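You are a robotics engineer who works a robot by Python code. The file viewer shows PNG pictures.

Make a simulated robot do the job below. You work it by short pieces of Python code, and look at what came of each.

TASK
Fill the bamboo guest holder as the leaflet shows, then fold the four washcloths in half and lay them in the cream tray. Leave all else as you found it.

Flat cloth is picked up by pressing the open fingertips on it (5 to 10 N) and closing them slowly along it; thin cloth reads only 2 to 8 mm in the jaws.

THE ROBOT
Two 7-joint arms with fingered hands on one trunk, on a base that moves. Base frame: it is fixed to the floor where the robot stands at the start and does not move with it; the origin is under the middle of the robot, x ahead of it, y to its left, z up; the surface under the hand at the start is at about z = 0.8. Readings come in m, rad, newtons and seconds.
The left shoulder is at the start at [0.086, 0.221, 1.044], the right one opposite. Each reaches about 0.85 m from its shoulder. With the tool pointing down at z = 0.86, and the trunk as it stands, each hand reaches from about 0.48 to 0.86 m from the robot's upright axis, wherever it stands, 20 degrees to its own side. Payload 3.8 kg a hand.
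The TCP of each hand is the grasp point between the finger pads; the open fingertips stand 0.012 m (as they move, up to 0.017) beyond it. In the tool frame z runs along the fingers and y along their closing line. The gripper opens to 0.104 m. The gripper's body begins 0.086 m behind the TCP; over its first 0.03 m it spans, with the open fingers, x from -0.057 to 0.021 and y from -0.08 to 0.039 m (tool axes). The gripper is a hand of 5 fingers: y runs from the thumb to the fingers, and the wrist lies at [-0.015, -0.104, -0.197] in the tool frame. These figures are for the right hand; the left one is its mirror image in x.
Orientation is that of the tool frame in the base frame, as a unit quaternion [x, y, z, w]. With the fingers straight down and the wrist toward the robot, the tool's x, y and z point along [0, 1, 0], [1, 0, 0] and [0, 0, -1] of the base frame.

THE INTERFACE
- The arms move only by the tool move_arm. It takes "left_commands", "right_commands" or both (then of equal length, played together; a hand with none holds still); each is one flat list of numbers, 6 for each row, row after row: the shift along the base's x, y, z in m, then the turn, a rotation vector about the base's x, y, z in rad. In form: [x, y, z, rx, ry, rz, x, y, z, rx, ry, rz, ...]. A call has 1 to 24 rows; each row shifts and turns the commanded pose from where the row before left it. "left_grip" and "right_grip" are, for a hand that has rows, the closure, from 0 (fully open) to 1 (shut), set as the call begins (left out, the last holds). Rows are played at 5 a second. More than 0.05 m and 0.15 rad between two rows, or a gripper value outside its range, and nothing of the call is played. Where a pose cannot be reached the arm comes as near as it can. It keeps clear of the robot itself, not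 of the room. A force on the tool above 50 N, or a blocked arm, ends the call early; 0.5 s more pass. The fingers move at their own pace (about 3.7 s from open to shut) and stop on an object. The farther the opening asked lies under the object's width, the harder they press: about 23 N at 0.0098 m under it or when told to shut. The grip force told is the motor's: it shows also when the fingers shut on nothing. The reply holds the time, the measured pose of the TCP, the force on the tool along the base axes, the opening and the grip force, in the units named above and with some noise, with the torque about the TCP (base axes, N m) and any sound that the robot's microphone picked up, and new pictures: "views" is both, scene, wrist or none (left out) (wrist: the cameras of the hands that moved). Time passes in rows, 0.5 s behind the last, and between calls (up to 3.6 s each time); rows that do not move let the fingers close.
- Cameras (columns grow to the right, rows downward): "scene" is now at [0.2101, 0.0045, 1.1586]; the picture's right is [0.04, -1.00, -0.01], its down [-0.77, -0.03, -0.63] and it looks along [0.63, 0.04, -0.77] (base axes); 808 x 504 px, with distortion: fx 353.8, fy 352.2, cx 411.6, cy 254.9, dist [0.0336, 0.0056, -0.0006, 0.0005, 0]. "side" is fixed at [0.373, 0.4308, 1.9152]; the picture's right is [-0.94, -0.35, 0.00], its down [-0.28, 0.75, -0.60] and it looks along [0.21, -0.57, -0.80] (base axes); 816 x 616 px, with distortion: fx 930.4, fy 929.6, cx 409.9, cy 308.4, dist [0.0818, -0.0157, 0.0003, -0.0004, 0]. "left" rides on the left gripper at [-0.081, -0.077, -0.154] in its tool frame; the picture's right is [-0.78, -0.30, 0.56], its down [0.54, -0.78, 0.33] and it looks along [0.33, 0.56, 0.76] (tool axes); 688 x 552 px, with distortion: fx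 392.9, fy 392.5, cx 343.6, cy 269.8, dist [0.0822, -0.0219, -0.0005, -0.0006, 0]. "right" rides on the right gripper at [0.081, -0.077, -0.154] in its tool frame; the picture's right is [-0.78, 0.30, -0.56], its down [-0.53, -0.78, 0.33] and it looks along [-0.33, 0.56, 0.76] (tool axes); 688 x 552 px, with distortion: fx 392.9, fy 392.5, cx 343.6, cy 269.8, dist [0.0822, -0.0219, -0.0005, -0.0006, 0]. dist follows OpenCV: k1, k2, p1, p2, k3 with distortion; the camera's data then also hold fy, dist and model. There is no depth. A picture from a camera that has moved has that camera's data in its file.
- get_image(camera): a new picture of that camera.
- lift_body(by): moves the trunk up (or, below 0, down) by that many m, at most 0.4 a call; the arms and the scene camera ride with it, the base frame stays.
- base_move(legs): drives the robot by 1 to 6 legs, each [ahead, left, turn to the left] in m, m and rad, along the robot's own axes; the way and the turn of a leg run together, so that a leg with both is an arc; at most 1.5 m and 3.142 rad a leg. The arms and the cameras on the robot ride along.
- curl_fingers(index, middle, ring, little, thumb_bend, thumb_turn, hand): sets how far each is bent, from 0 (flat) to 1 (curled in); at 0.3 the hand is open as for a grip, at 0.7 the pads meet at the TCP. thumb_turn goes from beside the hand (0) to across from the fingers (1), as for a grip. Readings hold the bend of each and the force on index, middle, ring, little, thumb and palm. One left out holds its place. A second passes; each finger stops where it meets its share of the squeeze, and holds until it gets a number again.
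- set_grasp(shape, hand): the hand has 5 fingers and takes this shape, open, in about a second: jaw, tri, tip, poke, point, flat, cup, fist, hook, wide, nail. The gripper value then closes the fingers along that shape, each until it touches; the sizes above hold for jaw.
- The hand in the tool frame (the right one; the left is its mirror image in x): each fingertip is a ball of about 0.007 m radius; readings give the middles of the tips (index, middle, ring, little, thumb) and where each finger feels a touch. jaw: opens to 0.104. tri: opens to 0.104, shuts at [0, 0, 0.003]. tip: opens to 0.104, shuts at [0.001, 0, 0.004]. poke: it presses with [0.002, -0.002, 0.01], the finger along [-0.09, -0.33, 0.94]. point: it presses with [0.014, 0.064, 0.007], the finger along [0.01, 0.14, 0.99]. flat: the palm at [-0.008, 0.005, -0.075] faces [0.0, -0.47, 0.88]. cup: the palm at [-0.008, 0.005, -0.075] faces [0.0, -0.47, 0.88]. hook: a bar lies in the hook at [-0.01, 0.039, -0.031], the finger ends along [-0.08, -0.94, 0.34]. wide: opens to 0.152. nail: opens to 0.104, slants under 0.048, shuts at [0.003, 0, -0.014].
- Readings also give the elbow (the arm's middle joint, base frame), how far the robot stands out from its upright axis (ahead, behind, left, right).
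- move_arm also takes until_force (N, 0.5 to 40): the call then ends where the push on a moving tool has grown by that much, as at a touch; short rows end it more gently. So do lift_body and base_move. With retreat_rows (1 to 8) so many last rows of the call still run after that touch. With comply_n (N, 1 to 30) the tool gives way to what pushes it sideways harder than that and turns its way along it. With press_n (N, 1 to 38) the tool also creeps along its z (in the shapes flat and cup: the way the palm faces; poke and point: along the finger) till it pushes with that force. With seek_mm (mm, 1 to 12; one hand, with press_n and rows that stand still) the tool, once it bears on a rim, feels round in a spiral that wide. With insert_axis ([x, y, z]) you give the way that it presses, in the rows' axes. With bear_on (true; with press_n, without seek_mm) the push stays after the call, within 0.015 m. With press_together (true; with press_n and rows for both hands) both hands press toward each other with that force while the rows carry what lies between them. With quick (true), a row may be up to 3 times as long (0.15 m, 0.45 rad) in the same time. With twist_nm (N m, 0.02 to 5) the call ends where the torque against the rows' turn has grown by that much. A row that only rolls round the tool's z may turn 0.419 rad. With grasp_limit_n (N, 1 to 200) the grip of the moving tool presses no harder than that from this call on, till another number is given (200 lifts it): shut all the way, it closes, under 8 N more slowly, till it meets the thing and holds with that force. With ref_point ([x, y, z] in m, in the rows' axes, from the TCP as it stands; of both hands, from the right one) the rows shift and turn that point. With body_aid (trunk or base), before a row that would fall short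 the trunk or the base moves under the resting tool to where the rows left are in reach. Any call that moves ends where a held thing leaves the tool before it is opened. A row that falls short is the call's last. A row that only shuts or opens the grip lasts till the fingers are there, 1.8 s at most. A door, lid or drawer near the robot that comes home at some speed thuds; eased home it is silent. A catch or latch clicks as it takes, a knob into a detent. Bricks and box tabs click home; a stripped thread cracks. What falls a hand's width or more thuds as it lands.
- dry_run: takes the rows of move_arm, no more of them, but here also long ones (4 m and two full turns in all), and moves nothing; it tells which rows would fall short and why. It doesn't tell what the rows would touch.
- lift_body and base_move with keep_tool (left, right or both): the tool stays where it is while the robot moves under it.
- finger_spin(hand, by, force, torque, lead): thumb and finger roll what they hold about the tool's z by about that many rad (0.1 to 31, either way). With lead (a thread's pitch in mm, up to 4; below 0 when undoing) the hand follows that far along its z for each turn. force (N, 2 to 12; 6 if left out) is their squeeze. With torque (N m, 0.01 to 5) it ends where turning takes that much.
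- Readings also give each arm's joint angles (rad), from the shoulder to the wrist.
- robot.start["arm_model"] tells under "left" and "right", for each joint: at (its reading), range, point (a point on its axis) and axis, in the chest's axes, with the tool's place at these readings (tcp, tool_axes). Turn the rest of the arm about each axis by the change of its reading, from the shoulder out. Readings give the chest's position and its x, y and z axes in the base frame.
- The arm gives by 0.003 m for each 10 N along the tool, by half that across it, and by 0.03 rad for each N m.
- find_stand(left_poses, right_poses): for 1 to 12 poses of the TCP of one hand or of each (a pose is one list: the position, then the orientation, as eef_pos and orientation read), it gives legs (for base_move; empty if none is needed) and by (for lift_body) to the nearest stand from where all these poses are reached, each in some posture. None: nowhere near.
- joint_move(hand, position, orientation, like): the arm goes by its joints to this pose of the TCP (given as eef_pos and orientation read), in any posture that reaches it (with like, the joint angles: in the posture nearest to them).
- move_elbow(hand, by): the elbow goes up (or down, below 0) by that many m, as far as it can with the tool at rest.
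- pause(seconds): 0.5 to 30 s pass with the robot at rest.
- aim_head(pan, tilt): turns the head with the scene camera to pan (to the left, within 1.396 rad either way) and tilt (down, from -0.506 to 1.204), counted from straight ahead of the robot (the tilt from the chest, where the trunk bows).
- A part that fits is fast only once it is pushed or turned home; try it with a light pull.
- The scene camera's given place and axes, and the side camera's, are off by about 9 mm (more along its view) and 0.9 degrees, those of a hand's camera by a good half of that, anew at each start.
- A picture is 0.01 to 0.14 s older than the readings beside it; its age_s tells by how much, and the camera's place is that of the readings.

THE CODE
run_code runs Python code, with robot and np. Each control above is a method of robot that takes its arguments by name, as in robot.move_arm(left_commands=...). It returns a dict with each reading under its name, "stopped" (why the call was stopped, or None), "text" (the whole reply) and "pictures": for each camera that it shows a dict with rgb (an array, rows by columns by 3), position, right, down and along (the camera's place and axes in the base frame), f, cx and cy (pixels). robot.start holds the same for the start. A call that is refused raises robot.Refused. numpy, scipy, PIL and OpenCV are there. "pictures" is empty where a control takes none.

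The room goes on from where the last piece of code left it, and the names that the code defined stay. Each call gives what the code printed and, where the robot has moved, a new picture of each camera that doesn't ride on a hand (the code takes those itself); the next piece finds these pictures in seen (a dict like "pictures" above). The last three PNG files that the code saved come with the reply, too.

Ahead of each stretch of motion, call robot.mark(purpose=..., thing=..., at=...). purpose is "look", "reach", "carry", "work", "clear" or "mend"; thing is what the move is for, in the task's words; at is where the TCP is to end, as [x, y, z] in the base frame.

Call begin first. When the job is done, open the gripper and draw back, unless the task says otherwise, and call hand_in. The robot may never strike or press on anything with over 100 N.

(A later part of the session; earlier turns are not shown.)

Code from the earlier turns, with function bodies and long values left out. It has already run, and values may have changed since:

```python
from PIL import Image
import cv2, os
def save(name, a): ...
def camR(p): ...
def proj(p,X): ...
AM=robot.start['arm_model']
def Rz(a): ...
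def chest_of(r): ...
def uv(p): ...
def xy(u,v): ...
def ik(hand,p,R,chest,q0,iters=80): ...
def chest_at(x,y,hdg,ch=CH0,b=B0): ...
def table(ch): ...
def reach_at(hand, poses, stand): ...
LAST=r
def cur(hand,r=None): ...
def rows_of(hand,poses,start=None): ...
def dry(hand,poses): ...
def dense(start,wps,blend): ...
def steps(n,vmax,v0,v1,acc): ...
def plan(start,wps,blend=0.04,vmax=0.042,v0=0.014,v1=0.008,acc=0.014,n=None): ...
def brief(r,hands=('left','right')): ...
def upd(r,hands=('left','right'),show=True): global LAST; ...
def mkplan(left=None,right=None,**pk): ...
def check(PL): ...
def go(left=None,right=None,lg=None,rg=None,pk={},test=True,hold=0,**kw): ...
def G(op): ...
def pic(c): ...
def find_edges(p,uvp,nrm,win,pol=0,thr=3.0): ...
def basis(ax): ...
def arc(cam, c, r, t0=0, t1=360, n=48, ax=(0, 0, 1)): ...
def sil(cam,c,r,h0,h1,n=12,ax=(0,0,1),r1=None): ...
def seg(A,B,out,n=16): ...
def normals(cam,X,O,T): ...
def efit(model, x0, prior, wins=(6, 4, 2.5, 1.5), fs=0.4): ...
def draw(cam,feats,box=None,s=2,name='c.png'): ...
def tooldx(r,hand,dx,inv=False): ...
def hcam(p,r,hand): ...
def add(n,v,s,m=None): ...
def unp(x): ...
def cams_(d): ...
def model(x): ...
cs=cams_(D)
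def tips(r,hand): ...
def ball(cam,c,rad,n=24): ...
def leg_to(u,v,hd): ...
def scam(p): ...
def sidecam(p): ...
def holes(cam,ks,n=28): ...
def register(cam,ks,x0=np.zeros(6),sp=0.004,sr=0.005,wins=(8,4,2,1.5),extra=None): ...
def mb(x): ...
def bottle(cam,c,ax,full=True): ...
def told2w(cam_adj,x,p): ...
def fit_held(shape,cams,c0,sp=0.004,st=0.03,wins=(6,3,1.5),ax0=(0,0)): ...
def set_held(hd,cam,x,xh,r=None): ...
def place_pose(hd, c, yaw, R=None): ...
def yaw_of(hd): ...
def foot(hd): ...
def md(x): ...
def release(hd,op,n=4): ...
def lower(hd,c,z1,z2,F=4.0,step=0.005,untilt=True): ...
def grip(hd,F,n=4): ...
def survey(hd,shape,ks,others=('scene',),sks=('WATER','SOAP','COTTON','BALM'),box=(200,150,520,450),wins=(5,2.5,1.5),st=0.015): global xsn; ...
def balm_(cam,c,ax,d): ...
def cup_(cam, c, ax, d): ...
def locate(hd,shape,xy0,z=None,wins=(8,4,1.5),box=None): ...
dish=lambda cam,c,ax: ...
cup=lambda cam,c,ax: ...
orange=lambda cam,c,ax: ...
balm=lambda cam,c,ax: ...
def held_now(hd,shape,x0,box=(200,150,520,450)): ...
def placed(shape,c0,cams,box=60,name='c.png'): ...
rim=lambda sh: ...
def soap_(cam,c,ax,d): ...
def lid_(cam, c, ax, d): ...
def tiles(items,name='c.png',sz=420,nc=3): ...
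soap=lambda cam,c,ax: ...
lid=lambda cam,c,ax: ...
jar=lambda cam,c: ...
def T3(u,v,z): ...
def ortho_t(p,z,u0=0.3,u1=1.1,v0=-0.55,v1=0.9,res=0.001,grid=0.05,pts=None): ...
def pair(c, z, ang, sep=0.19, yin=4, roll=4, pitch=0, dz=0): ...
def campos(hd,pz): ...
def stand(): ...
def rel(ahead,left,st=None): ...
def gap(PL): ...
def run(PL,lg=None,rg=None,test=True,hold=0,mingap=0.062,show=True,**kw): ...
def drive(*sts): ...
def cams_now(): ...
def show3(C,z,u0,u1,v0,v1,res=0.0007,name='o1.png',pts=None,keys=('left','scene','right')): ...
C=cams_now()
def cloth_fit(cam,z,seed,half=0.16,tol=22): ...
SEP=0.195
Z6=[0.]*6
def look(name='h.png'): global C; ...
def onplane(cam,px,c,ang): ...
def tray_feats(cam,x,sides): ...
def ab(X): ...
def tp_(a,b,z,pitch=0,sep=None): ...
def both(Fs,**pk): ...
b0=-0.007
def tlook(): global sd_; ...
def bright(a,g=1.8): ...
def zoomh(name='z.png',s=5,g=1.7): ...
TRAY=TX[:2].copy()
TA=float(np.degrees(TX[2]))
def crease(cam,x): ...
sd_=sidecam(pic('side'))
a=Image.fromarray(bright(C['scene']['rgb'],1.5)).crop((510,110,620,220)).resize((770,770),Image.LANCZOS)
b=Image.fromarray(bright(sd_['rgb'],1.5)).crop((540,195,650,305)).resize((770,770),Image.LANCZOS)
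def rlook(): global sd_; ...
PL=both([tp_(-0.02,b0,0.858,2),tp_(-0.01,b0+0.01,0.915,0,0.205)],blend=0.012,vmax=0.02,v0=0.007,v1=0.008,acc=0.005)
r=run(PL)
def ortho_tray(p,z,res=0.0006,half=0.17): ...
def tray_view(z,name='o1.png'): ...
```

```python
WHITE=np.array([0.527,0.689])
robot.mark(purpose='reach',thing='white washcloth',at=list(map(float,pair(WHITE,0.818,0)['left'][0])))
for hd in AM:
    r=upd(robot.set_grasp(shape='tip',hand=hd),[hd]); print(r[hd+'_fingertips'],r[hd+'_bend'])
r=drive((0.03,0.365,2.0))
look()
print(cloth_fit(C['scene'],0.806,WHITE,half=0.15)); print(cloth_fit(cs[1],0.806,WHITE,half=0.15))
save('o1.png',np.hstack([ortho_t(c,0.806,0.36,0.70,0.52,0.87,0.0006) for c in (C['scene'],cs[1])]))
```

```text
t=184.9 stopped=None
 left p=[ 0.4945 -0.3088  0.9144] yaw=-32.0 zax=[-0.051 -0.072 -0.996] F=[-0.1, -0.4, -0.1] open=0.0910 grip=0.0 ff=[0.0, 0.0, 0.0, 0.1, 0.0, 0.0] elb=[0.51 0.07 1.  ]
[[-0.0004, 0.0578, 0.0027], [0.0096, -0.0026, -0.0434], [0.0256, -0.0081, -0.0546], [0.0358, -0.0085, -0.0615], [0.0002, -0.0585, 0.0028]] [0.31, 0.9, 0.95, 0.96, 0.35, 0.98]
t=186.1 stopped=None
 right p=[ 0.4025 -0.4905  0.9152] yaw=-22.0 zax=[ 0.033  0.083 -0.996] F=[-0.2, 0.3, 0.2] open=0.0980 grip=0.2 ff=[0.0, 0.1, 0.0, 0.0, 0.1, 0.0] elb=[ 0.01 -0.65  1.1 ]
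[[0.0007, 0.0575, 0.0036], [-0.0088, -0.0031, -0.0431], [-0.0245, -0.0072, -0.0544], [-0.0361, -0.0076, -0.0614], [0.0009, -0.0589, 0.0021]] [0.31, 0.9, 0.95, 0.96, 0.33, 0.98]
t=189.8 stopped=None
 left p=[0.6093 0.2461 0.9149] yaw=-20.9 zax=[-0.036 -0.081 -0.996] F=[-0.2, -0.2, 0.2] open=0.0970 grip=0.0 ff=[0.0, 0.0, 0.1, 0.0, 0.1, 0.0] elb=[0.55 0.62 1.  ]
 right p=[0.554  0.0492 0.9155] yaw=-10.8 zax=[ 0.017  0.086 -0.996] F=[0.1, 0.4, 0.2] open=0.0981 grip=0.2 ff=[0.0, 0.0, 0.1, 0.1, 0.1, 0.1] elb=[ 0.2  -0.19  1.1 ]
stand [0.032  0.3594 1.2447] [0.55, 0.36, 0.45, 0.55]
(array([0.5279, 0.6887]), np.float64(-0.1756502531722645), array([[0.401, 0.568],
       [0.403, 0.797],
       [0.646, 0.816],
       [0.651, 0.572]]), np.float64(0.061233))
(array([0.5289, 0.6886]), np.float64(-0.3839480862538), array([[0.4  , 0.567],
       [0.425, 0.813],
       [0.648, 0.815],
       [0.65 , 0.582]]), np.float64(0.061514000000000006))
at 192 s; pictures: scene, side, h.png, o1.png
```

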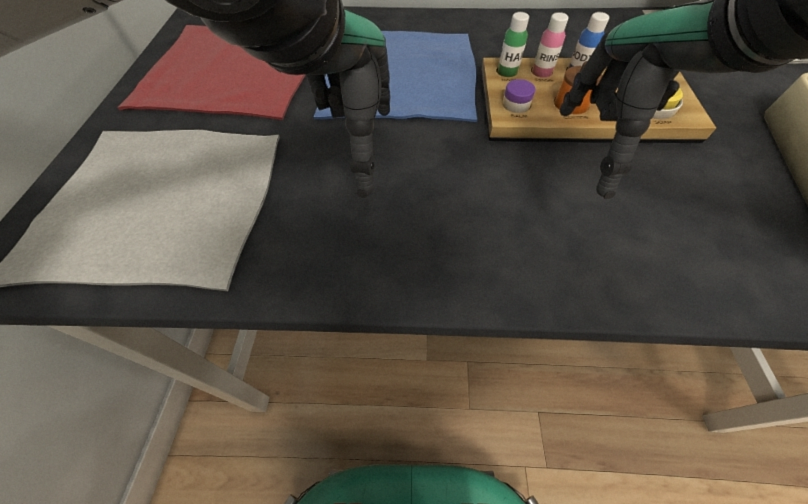

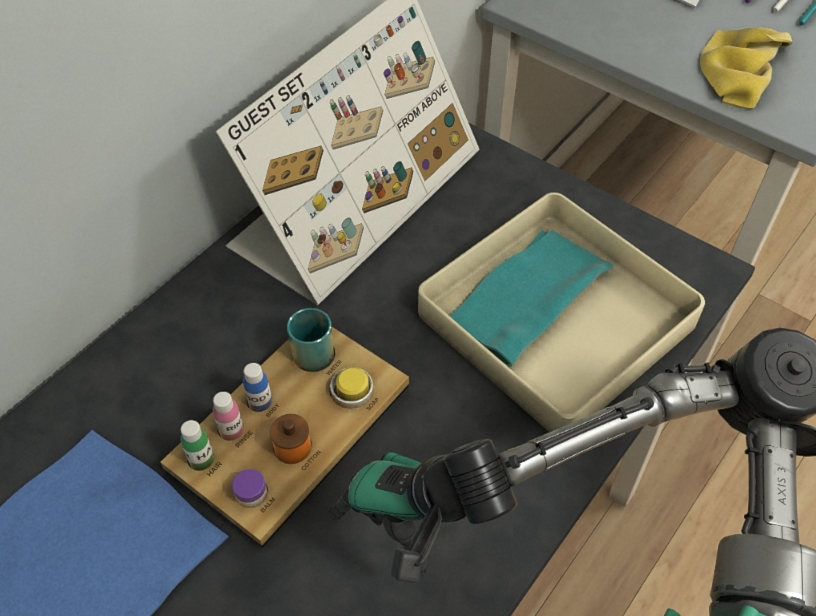

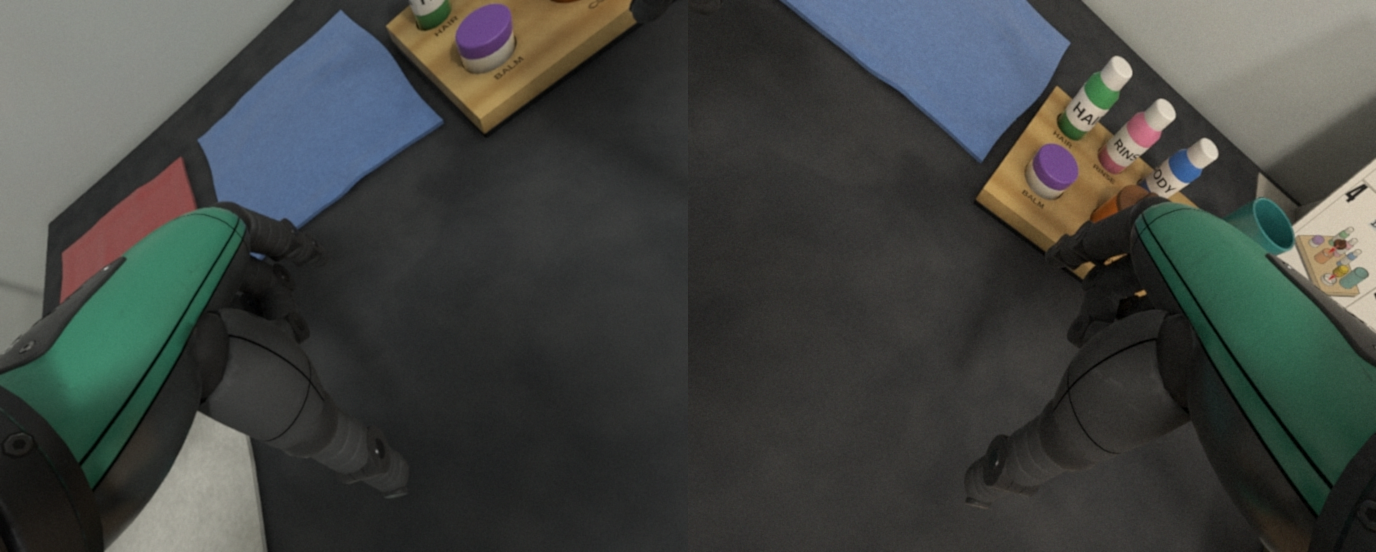

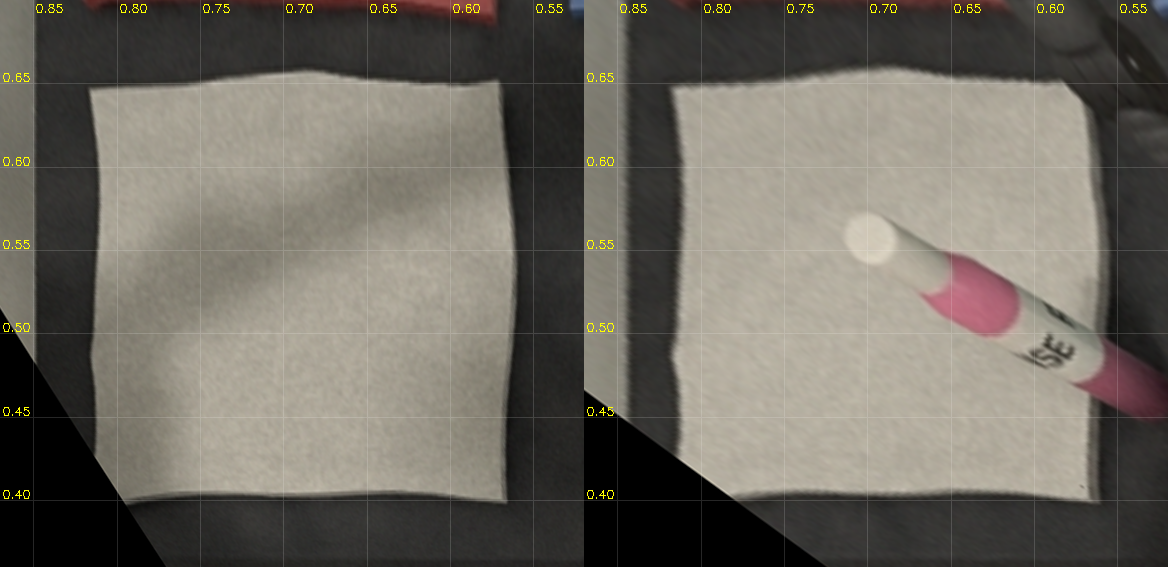

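```python
def elbows(PL):
    out={}
    for hd,ps in PL.items():
        q=np.array(LAST[hd+'_joint angles']); E=[]
        for p,R in ps:
            q,er,pts=ik(hd,p,R,chest_of(LAST),q,20); E.append(np.r_[uv(pts[3]),pts[3][2],er])
        out[hd]=np.array(E)
    return out
WHITE=np.array([0.525,0.688]); ang=0.0
PL=both([pair(WHITE-[0,0.02],0.885,ang,0.2,5,5),pair(WHITE,0.826,ang,SEP,5,5)],blend=0.04,vmax=0.038,v0=0.012,v1=0.005,acc=0.01)
E=elbows(PL); print(E['left'][:,1].max(),E['left'][-1],E['right'][-1],gap(PL))
assert E['left'][:,1].max()<0.92
r=run(PL,lg=G(0.062),rg=G(0.062)); print(r['stands out'],uv(r['left_elbow']),r['left_fingertips'],r['right_fingertips'])
look(); print([uv(cur(hd)[0]) for hd in AM])
show3(C,0.806,0.36,0.70,0.52,0.87)
```

```text
0.87734074609015 [0.1004 0.8769 1.0593 0.    ] [0.3977 0.2305 1.0993 0.    ] 0.07439437574985772
t=197.7 stopped=None
 left p=[0.7274 0.6035 0.8263] yaw=-21.5 zax=[-0.031 -0.079 -0.996] F=[0.0, 0.0, 0.3] open=0.0616 grip=0.2 ff=[0.0, 0.0, 0.0, 0.0, 0.0, 0.0] elb=[0.35 0.81 1.06]
 right p=[0.6721 0.4166 0.8257] yaw=-11.3 zax=[ 0.018  0.092 -0.996] F=[-0.1, 0.0, 0.4] open=0.0634 grip=0.1 ff=[0.0, 0.0, 0.0, 0.1, 0.0, 0.0] elb=[0.45 0.1  1.05]
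 left joints allow a turn about the tool's z of: [2.967, -2.793] | right joints allow a turn about the tool's z of: [0.524, -2.269]
[0.56, 0.36, 0.58, 0.33] [0.0998 0.876 ] [[0.0006, 0.0375, 0.0039], [0.0089, -0.0044, -0.0463], [0.0256, -0.0081, -0.0546], [0.0358, -0.0085, -0.0615], [0.0002, -0.0395, 0.0021]] [[0.0005, 0.038, 0.0037], [-0.0092, -0.0035, -0.0464], [-0.0245, -0.0072, -0.0544], [-0.036, -0.0085, -0.0609], [0.0005, -0.0394, 0.0036]]
[array([0.5247, 0.7862]), array([0.5251, 0.5912])]
at 198 s; pictures: scene, side, h.png, o1.png
```

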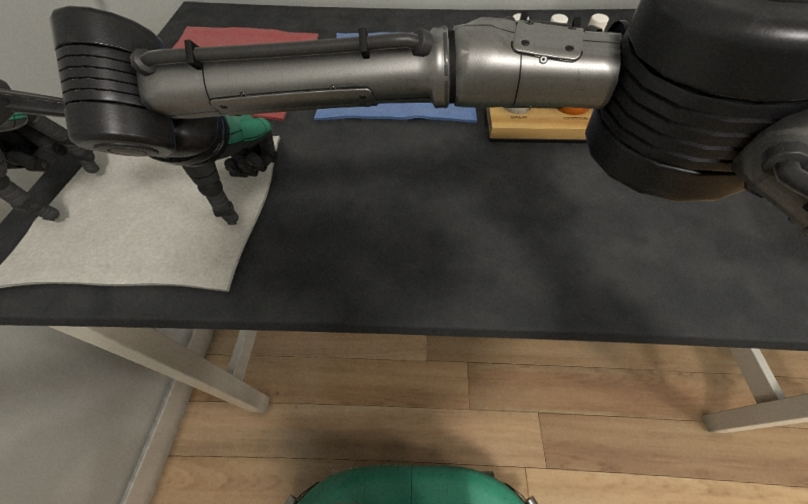

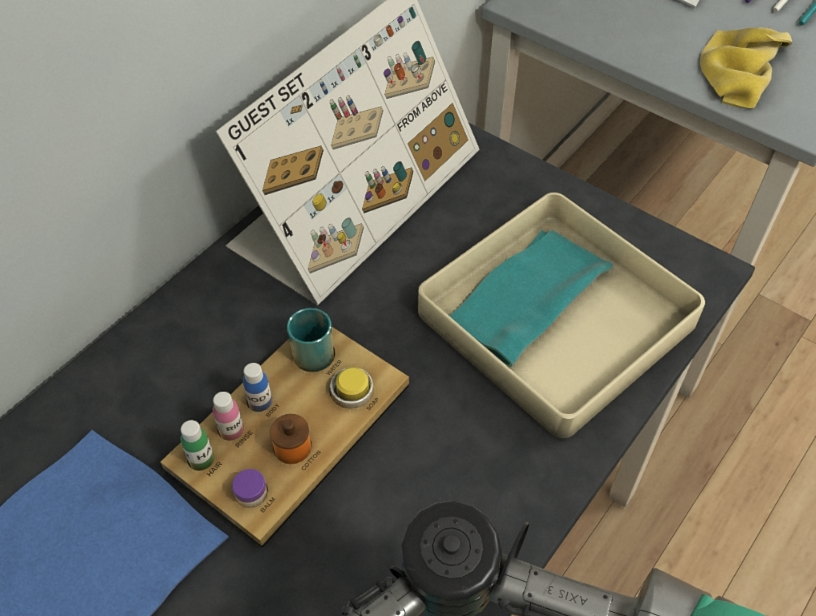

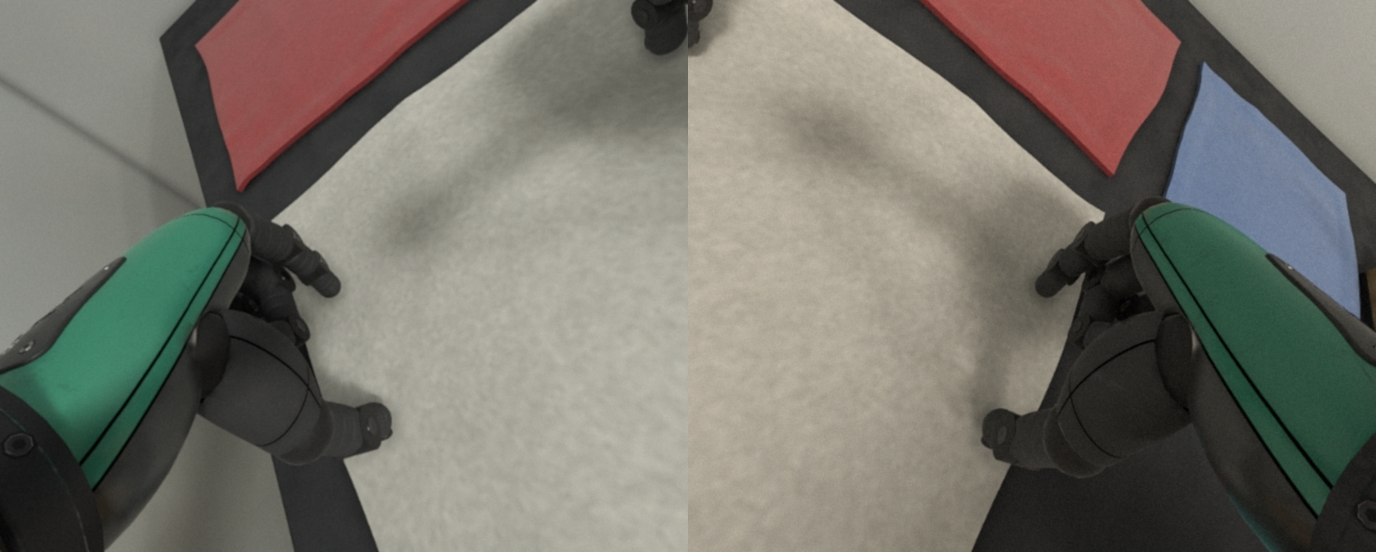

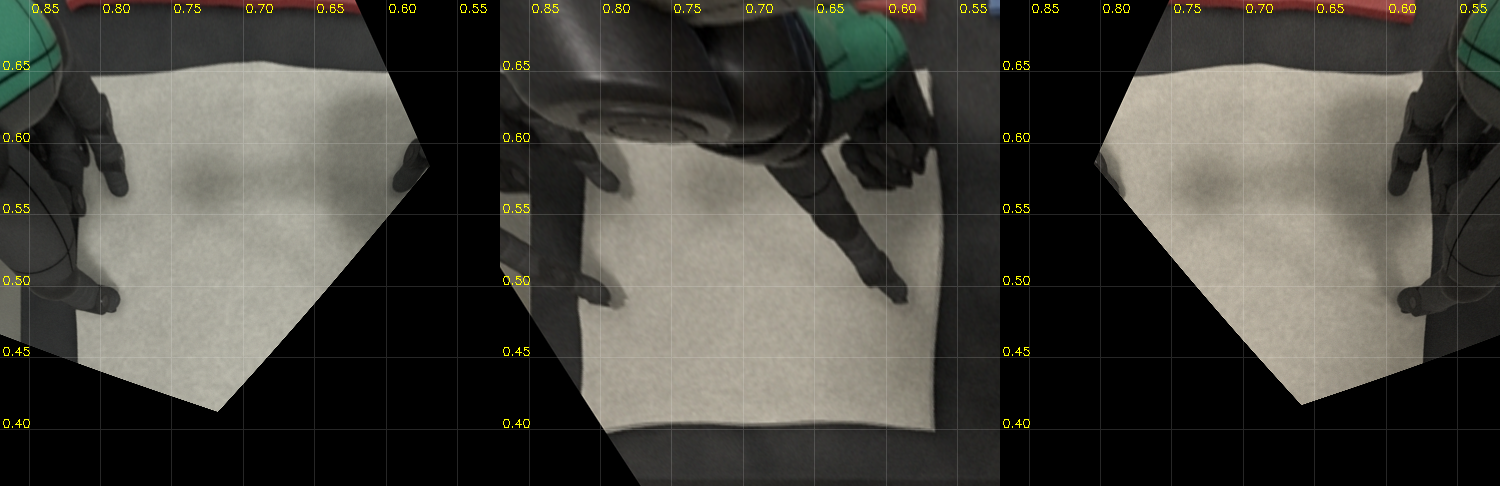

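```python
print(cur('left'),cur('right'))
print(LAST)
```

```text
(array([0.7274, 0.6035, 0.8263]), array([[ 0.3658,  0.9302, -0.0308],
       [ 0.9268, -0.3671, -0.079 ],
       [-0.0848,  0.0003, -0.9964]])) (array([0.6721, 0.4166, 0.8257]), array([[ 0.1951,  0.9806,  0.0176],
       [ 0.9763, -0.1959,  0.092 ],
       [ 0.0937, -0.0007, -0.9956]]))
{'stopped': None, 'text': "time: 197.7\nleft_eef_pos: [0.7274, 0.6035, 0.8263]\nleft_orientation: [0.826, 0.562, -0.035, 0.024]\nleft_contact_force: [0.0, 0.0, 0.3]\nleft_wrist_torque: [0.02, 0.01, 0.0]\nleft_opening: 0.0616\nleft_finger_force: 0.2\nleft_shape: tip\nleft_bend: [0.46, 0.93, 0.95, 0.96, 0.47, 1.0]\nleft_finger forces: [0.0, 0.0, 0.0, 0.0, 0.0, 0.0]\nleft_fingertips: [[0.0006, 0.0375, 0.0039], [0.0089, -0.0044, -0.0463], [0.0256, -0.0081, -0.0546], [0.0358, -0.0085, -0.0615], [0.0002, -0.0395, 0.0021]]\nleft_joint angles: [1.255, 1.709, -1.094, 1.962, 1.562, -0.794, 0.204]\nleft_elbow: [0.3459, 0.811, 1.0621]\nright_eef_pos: [0.6721, 0.4166, 0.8257]\nright_orientation: [0.772, 0.633, 0.036, -0.03]\nright_contact_force: [-0.1, 0.0, 0.4]\nright_wrist_torque: [-0.01, 0.01, 0.01]\nright_opening: 0.0634\nright_finger_force: 0.1\nright_shape: tip\nright_bend: [0.46, 0.93, 0.95, 0.96, 0.46, 1.0]\nright_finger forces: [0.0, 0.0, 0.0, 0.1, 0.0, 0.0]\nright_fingertips: [[0.0005, 0.038, 0.0037], [-0.0092, -0.0035, -0.0464], [-0.0245, -0.0072, -0.0544], [-0.036, -0.0085, -0.0609], [0.0005, -0.0394, 0.0036]]\nright_joint angles: [1.862, -0.145, -1.651, 1.438, 0.951, -1.398, 1.63]\nright_elbow: [0.452, 0.095, 1.0469]\nleft joints allow a turn about the tool's z of: [2.967, -2.793]\nright joints allow a turn about the tool's z of: [0.524, -2.269]\ntrunk travel left (down, up): [-0.133, 0.323]\nrobot x, y, heading: [0.1334,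 0.3354, -0.268]\nstands out: [0.56, 0.36, 0.58, 0.33]\nchest position: [0.1796, 0.3238, 1.0539]\nchest axes: [[0.9302, -0.2508, -0.2678], [0.2603, 0.9655, -0.0002], [0.2586, -0.0695, 0.9635]]\nhead pan, tilt: [0.0, 0.719]", 'time': 197.7, 'left_eef_pos': [0.7274, 0.6035, 0.8263], 'left_orientation': [0.826, 0.562, -0.035, 0.024], 'left_contact_force': [0.0, 0.0, 0.3], 'left_wrist_torque': [0.02, 0.01, 0.0], 'left_opening': 0.0616, 'left_finger_force': 0.2, 'left_shape': 'tip', 'left_bend': [0.46, 0.93, 0.95, 0.96, 0.47, 1.0], 'left_finger forces': [0.0, 0.0, 0.0, 0.0, 0.0, 0.0], 'left_fingertips': [[0.0006, 0.0375, 0.0039], [0.0089, -0.0044, -0.0463], [0.0256, -0.0081, -0.0546], [0.0358, -0.0085, -0.0615], [0.0002, -0.0395, 0.0021]], 'left_joint angles': [1.255, 1.709, -1.094, 1.962, 1.562, -0.794, 0.204], 'left_elbow': [0.3459, 0.811, 1.0621], 'right_eef_pos': [0.6721, 0.4166, 0.8257], 'right_orientation': [0.772, 0.633, 0.036, -0.03], 'right_contact_force': [-0.1, 0.0, 0.4], 'right_wrist_torque': [-0.01, 0.01, 0.01], 'right_opening': 0.0634, 'right_finger_force': 0.1, 'right_shape': 'tip', 'right_bend': [0.46, 0.93, 0.95, 0.96, 0.46, 1.0], 'right_finger forces': [0.0, 0.0, 0.0, 0.1, 0.0, 0.0], 'right_fingertips': [[0.0005, 0.038, 0.0037], [-0.0092, -0.0035, -0.0464], [-0.0245, -0.0072, -0.0544], [-0.036, -0.0085, -0.0609], [0.0005, -0.0394, 0.0036]], 'right_joint angles': [1.862, -0.145, -1.651, 1.438, 0.951, -1.398, 1.63], 'right_elbow': [0.452, 0.095, 1.0469], "left joints allow a turn about the tool's z of": [2.967, -2.793], "right joints allow a turn about the tool's z of": [0.524, -2.269], 'trunk travel left (down, up)': [-0.133, 0.323], 'robot x, y, heading': [0.1334, 0.3354, -0.268], 'stands out': [0.56, 0.36, 0.58, 0.33], 'chest position': [0.1796, 0.3238, 1.0539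], 'chest axes': [[0.9302, -0.2508, -0.2678], [0.2603, 0.9655, -0.0002], [0.2586, -0.0695, 0.9635]], 'head pan, tilt': [0.0, 0.719], 'pictures': {}}
at 198 s; pictures: none, as the robot has not moved
```

```python
look()
```

```text
at 198 s; pictures: h.png
```

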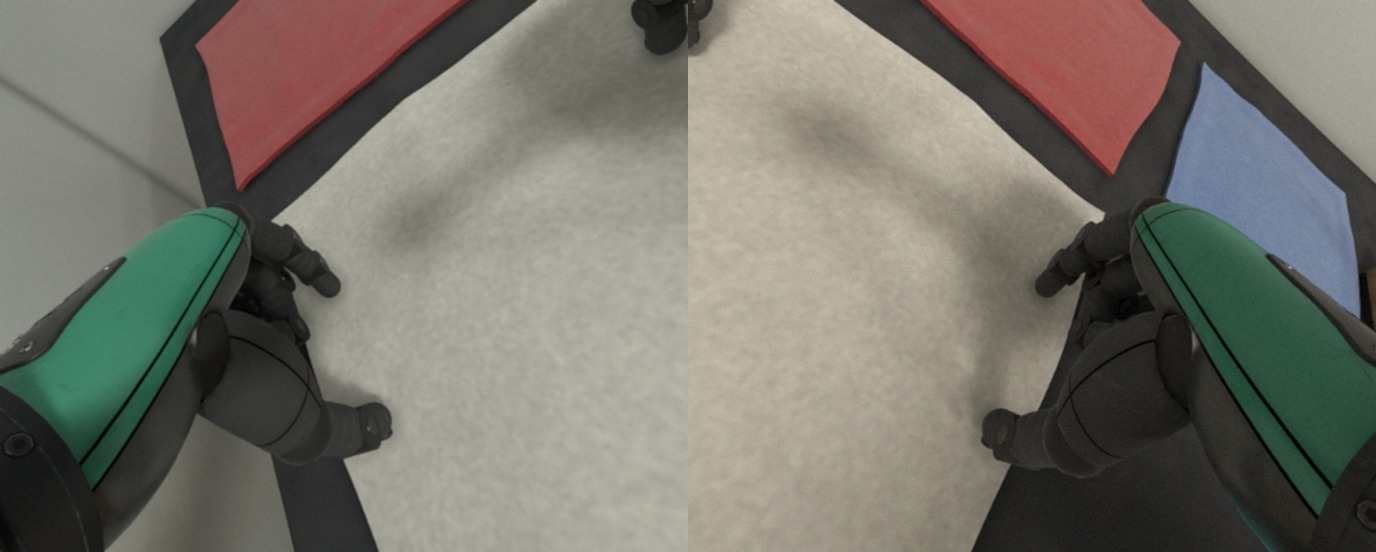

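```python
robot.mark(purpose='reach',thing='white washcloth',at=[float(x) for x in T3(0.525,0.591,0.812)])
r=upd(robot.move_arm(left_commands=Z6*6,right_commands=Z6*6,press_n=7.0))
print(tips(r,'left')[[0,4]],tips(r,'right')[[0,4]])
```

```text
t=199.2 stopped=None
 left p=[0.7268 0.6019 0.8152] yaw=-21.5 zax=[-0.025 -0.077 -0.997] F=[0.8, 0.2, 6.6] open=0.0625 grip=0.1 ff=[0.1, 0.0, 0.1, 0.0, 0.0, 0.0] elb=[0.35 0.81 1.06]
 right p=[0.6717 0.4171 0.8161] yaw=-11.4 zax=[ 0.022  0.093 -0.995] F=[-0.1, -1.1, 7.0] open=0.0630 grip=0.0 ff=[0.0, 0.0, 0.1, 0.1, 0.0, 0.0] elb=[0.45 0.1  1.04]
 left joints allow a turn about the tool's z of: [2.967, -2.793] | right joints allow a turn about the tool's z of: [0.524, -2.269]
[[0.7619 0.5879 0.8109]
 [0.6901 0.6164 0.8129]] [[0.7091 0.4104 0.8126]
 [0.6343 0.4248 0.8122]]
at 199 s; pictures: scene, side
```

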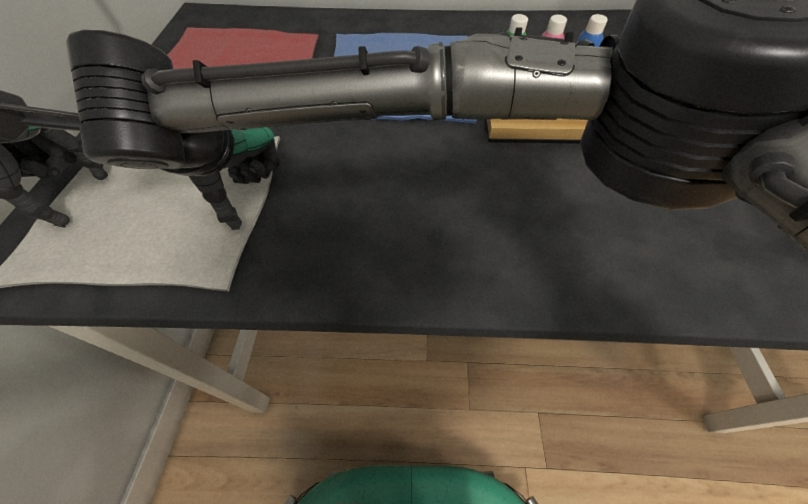

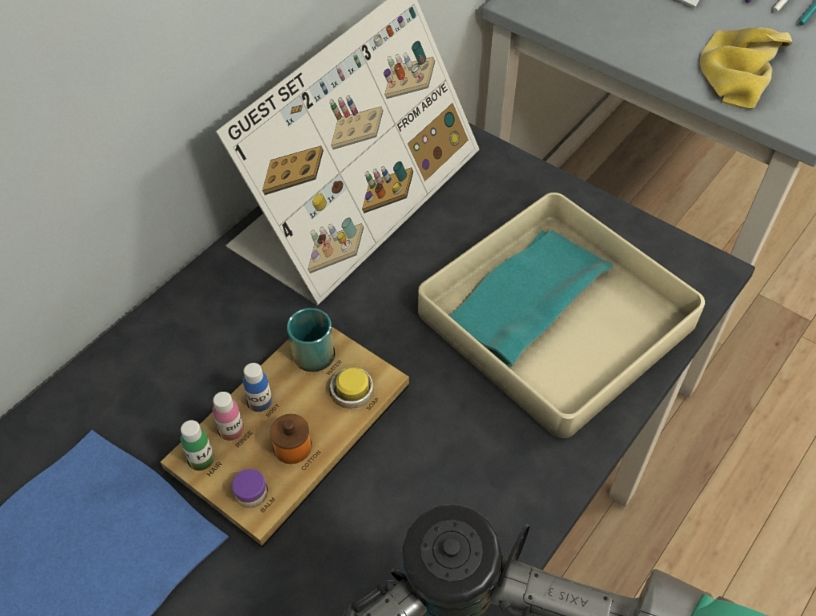

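```python
robot.mark(purpose='work',thing='white washcloth',at=[float(x) for x in T3(0.525,0.591,0.815)])
r=upd(robot.move_arm(left_commands=Z6*13,right_commands=Z6*13,left_grip=1,right_grip=1,press_n=7.0,grasp_limit_n=200))
print(r['left_fingertips'],r['right_fingertips'])
look()
```

```text
t=202.7 stopped=None
 left p=[0.7254 0.5987 0.8141] yaw=-21.6 zax=[-0.028 -0.084 -0.996] F=[-0.7, -4.7, 6.9] open=0.0124 grip=23.1 ff=[0.0, 0.1, 0.0, 0.0, 0.0, 0.0] elb=[0.35 0.81 1.06]
 right p=[0.6714 0.4179 0.8145] yaw=-11.8 zax=[ 0.022  0.09  -0.996] F=[-1.5, 1.3, 7.7] open=0.0151 grip=23.0 ff=[0.0, 0.0, 0.0, 0.0, 0.1, 0.0] elb=[0.45 0.1  1.04]
 left joints allow a turn about the tool's z of: [2.967, -2.793] | right joints allow a turn about the tool's z of: [0.524, -2.269]
[[-0.0017, 0.0076, 0.0006], [0.0081, -0.0013, -0.0591], [0.0245, -0.0043, -0.0656], [0.0368, -0.0055, -0.0703], [0.0018, -0.0094, 0.0004]] [[0.0014, 0.0103, 0.0021], [-0.0092, -0.002, -0.0587], [-0.0251, -0.003, -0.0659], [-0.0374, -0.0053, -0.0716], [0.0013, -0.0088, 0.0005]]
at 203 s; pictures: scene, side, h.png
```

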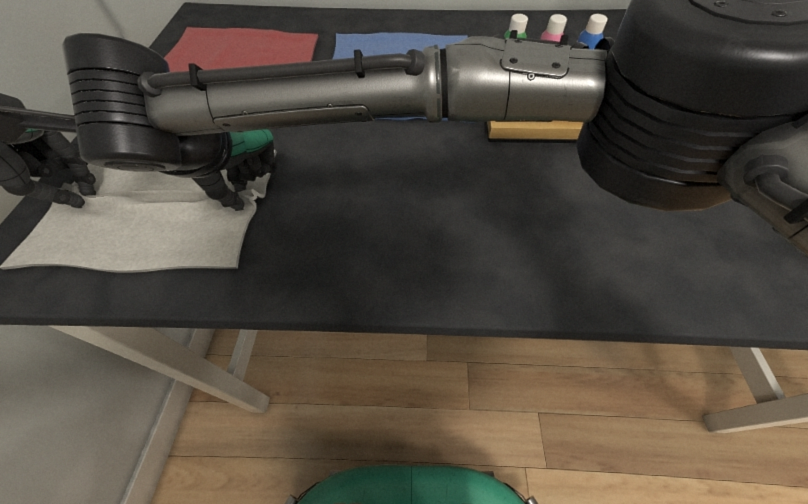

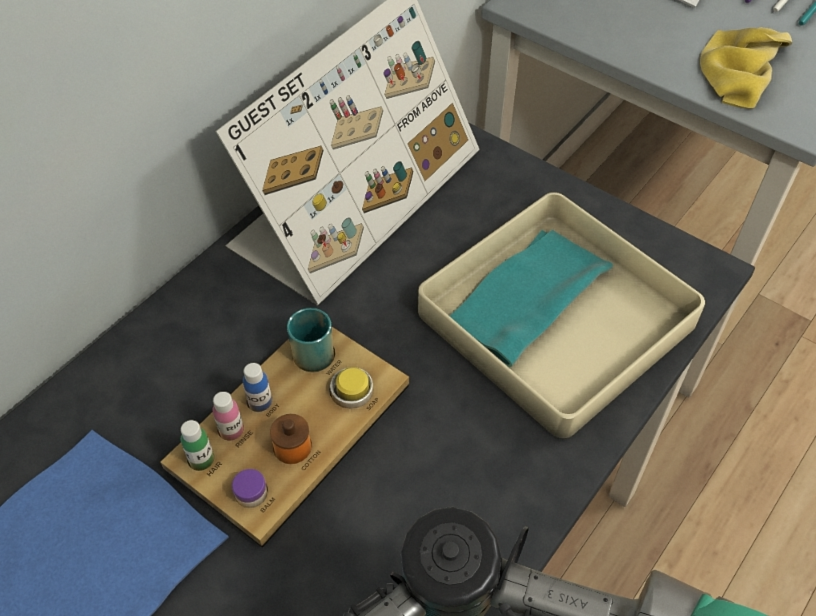

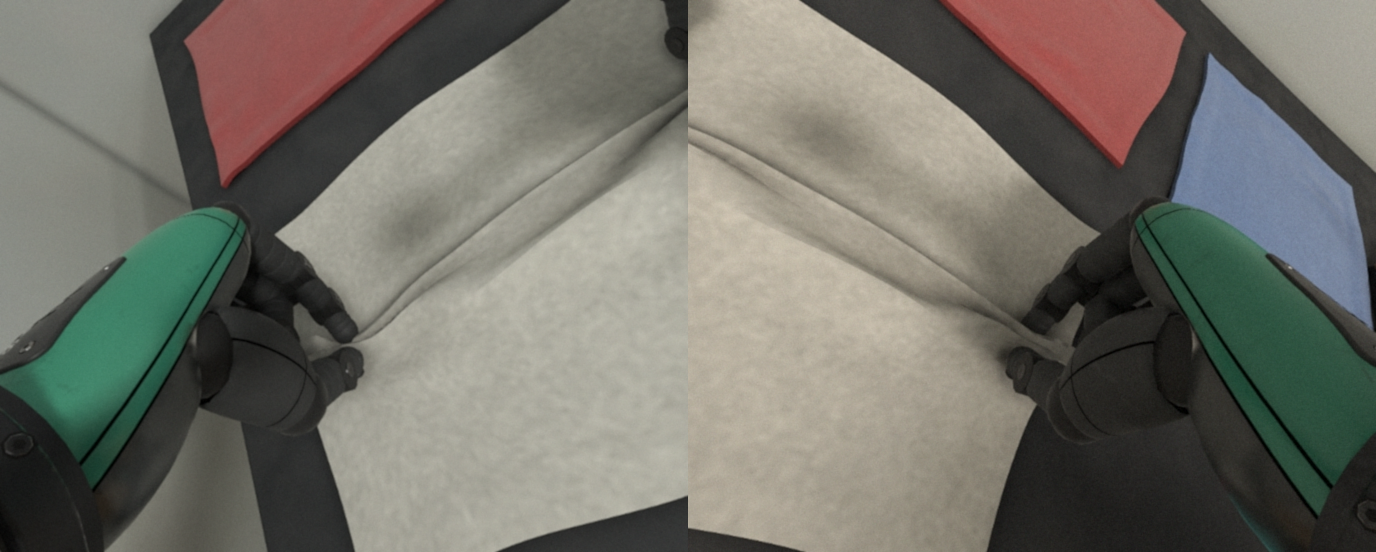

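```python
robot.mark(purpose='work',thing='white washcloth',at=[float(x) for x in T3(0.525,0.591,0.875)])
print(uv(cur('left')[0]),uv(cur('right')[0]))
PL=both([pair([0.525,0.687],0.875,0.0,0.192,5,5,0)],vmax=0.014,v0=0.006,v1=0.008,acc=0.004)
r=run(PL)
look()
```

```text
[0.5241 0.781 ] [0.524  0.5923]
t=204.4 stopped=None
 left p=[0.7277 0.6027 0.8705] yaw=-21.5 zax=[-0.034 -0.081 -0.996] F=[-0.2, -1.4, 0.1] open=0.0065 grip=23.7 ff=[0.0, 0.1, 0.1, 0.0, 0.0, 0.0] elb=[0.34 0.81 1.06]
 right p=[0.6724 0.4168 0.8713] yaw=-11.4 zax=[ 0.018  0.085 -0.996] F=[0.3, 1.6, 0.0] open=0.0095 grip=23.2 ff=[0.0, 0.0, 0.1, 0.0, 0.0, 0.0] elb=[0.45 0.09 1.06]
 left joints allow a turn about the tool's z of: [2.967, -1.571] | right joints allow a turn about the tool's z of: [0.524, -2.269]
at 204 s; pictures: scene, side, h.png
```

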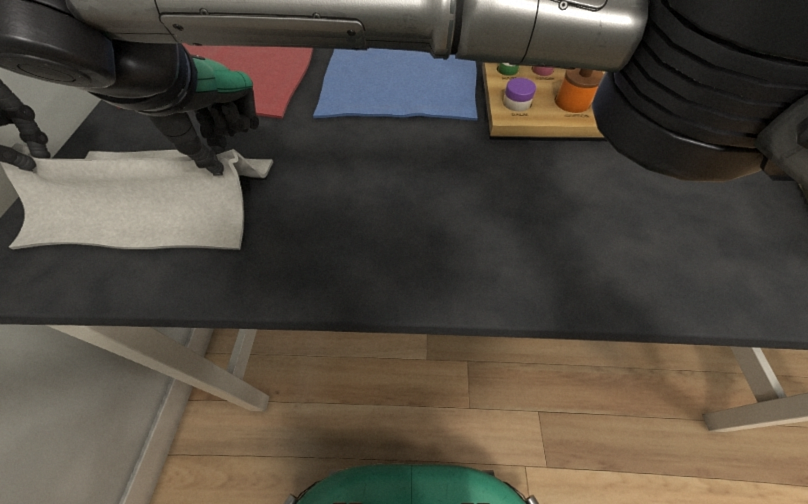

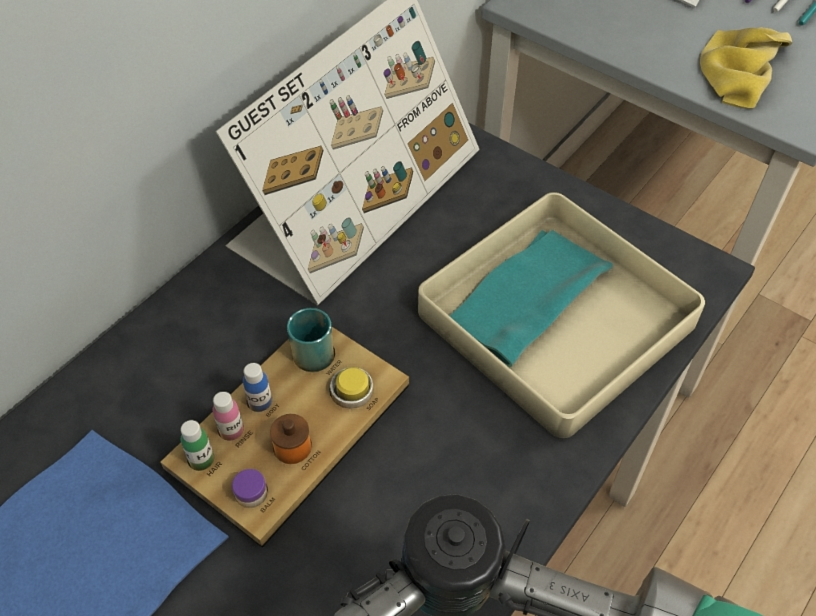

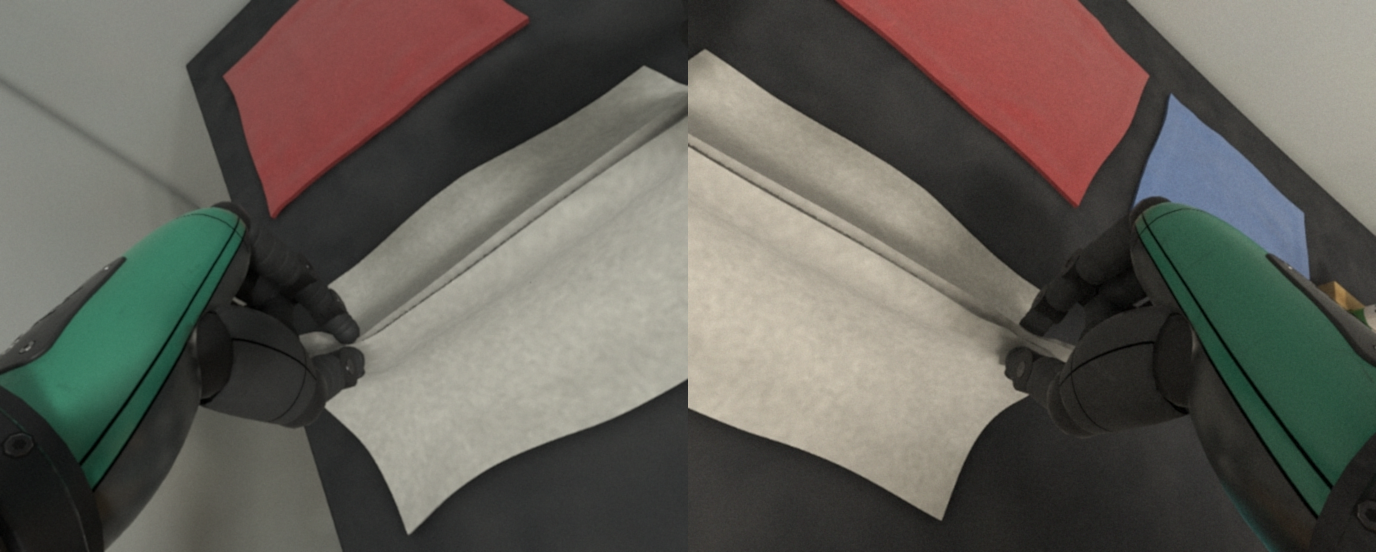

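```python
SEP=0.19
def vt_(a,b,z,pitch,D,L=-0.05):
    st=stand(); return pair(rel(D+a,L+b,st),z,st[2],SEP,5,5,pitch)
for D in (0.60,0.62,0.65):
  for pe in (0,-12,-22):
    Fs=[pair([0.525,0.687],0.94,0.0,SEP,5,5,0),vt_(-0.172,0,0.997,0,D),vt_(-0.168,0,0.94,pe*0.15,D),vt_(-0.10,0,0.895,pe*0.6,D),vt_(-0.035,0,0.85,pe*0.9,D),vt_(-0.02,0,0.835,pe,D)]
    PL=both(Fs,blend=0.02,vmax=0.03)
    print(D,pe,round(gap(PL),3),check(PL)[:400])
print([ (j['range']) for j in robot.start['arm_model']['right']['joints']] if 'joints' in robot.start['arm_model']['right'] else robot.start['arm_model']['right'])
```

```text
0.6 0 0.069 every row is in reach
0.6 -12 0.069 every row is in reach
0.6 -22 0.069 every row is in reach
0.62 0 0.069 every row is in reach
0.62 -12 0.069 every row is in reach
0.62 -22 0.069 every row is in reach
0.65 0 0.069 every row is in reach
0.65 -12 0.069 every row is in reach
0.65 -22 0.069 every row is in reach
{'at': [0.24435, 1.73468, 0.4311, 2.45219, 1.45665, -1.3076, 0.98053], 'range': [[-1.15192, 2.96706], [-0.40143, 2.56563], [-2.56563, 2.56563], [0.03491, 2.51327], [-2.86234, 2.86234], [-2.00713, 2.00713], [-3.00197, 3.00197]], 'point': [[0.0396, -0.1521, 0.0002], [0.0396, -0.2211, 0.0002], [0.0362, -0.3075, 0.0141], [0.0512, -0.5072, 0.0648], [0.1237, -0.4397, 0.1105], [0.2414, -0.2603, 0.1712], [0.2852, -0.26, 0.1381]], 'axis': [[0.0, -1.0, 0.0], [-0.9702, 0.0, -0.2423], [-0.0395, -0.9866, 0.1583], [-0.6226, 0.1482, 0.7684], [0.5276, 0.8047, 0.2723], [0.5033, -0.5543, 0.6629], [0.798, 0.004, -0.6026]], 'slides': [False, False, False, False, False, False, False], 'tcp': [0.3959, -0.2445, 0.0102], 'tool_axes': [[-0.0048, 1.0, 0.0002], [0.9615, 0.0046, 0.2747], [0.2747, 0.0015, -0.9615]]}
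at 204 s; pictures: scene, side
```

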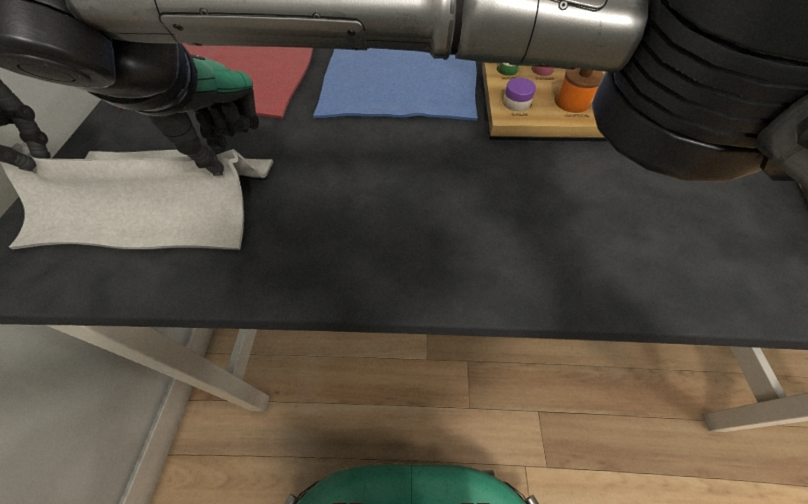

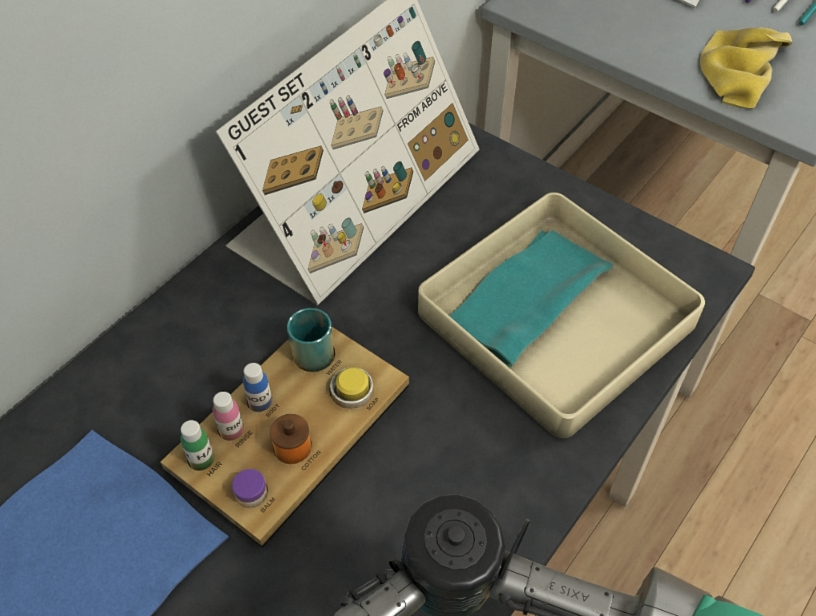

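```python
F=vt_(-0.165,0,0.997,0,0.62)
robot.mark(purpose='work',thing='white washcloth',at=[float(x) for x in F['right'][0]])
PL=both([pair([0.525,0.687],0.975,0.0,SEP,5,5,0),F],blend=0.04,vmax=0.03,v0=0.01,v1=0.008,acc=0.006)
E=elbows(PL); print(E['left'][:,1].max(),E['right'][:,2].min(),len(PL['left']),gap(PL))
assert E['left'][:,1].max()<0.92
r=run(PL)
look()
```

```text
0.8767485052512558 1.062986957478594 20 0.0693943757498578
t=208.8 stopped=None
 left p=[0.584 0.258 0.997] yaw=-20.5 zax=[-0.035 -0.08  -0.996] F=[0.5, -0.2, -0.1] open=0.0046 grip=22.3 ff=[0.1, 0.0, 0.1, 0.0, 0.0, 0.0] elb=[0.55 0.62 1.05]
 right p=[0.5342 0.0737 0.9965] yaw=-10.5 zax=[ 0.015  0.085 -0.996] F=[0.0, 0.4, 0.3] open=0.0095 grip=23.0 ff=[0.1, 0.1, 0.0, 0.1, 0.0, 0.0] elb=[ 0.23 -0.18  1.08]
 left joints allow a turn about the tool's z of: [3.84, -2.443] | right joints allow a turn about the tool's z of: [2.443, -3.665]
at 210 s; pictures: scene, side, h.png
```

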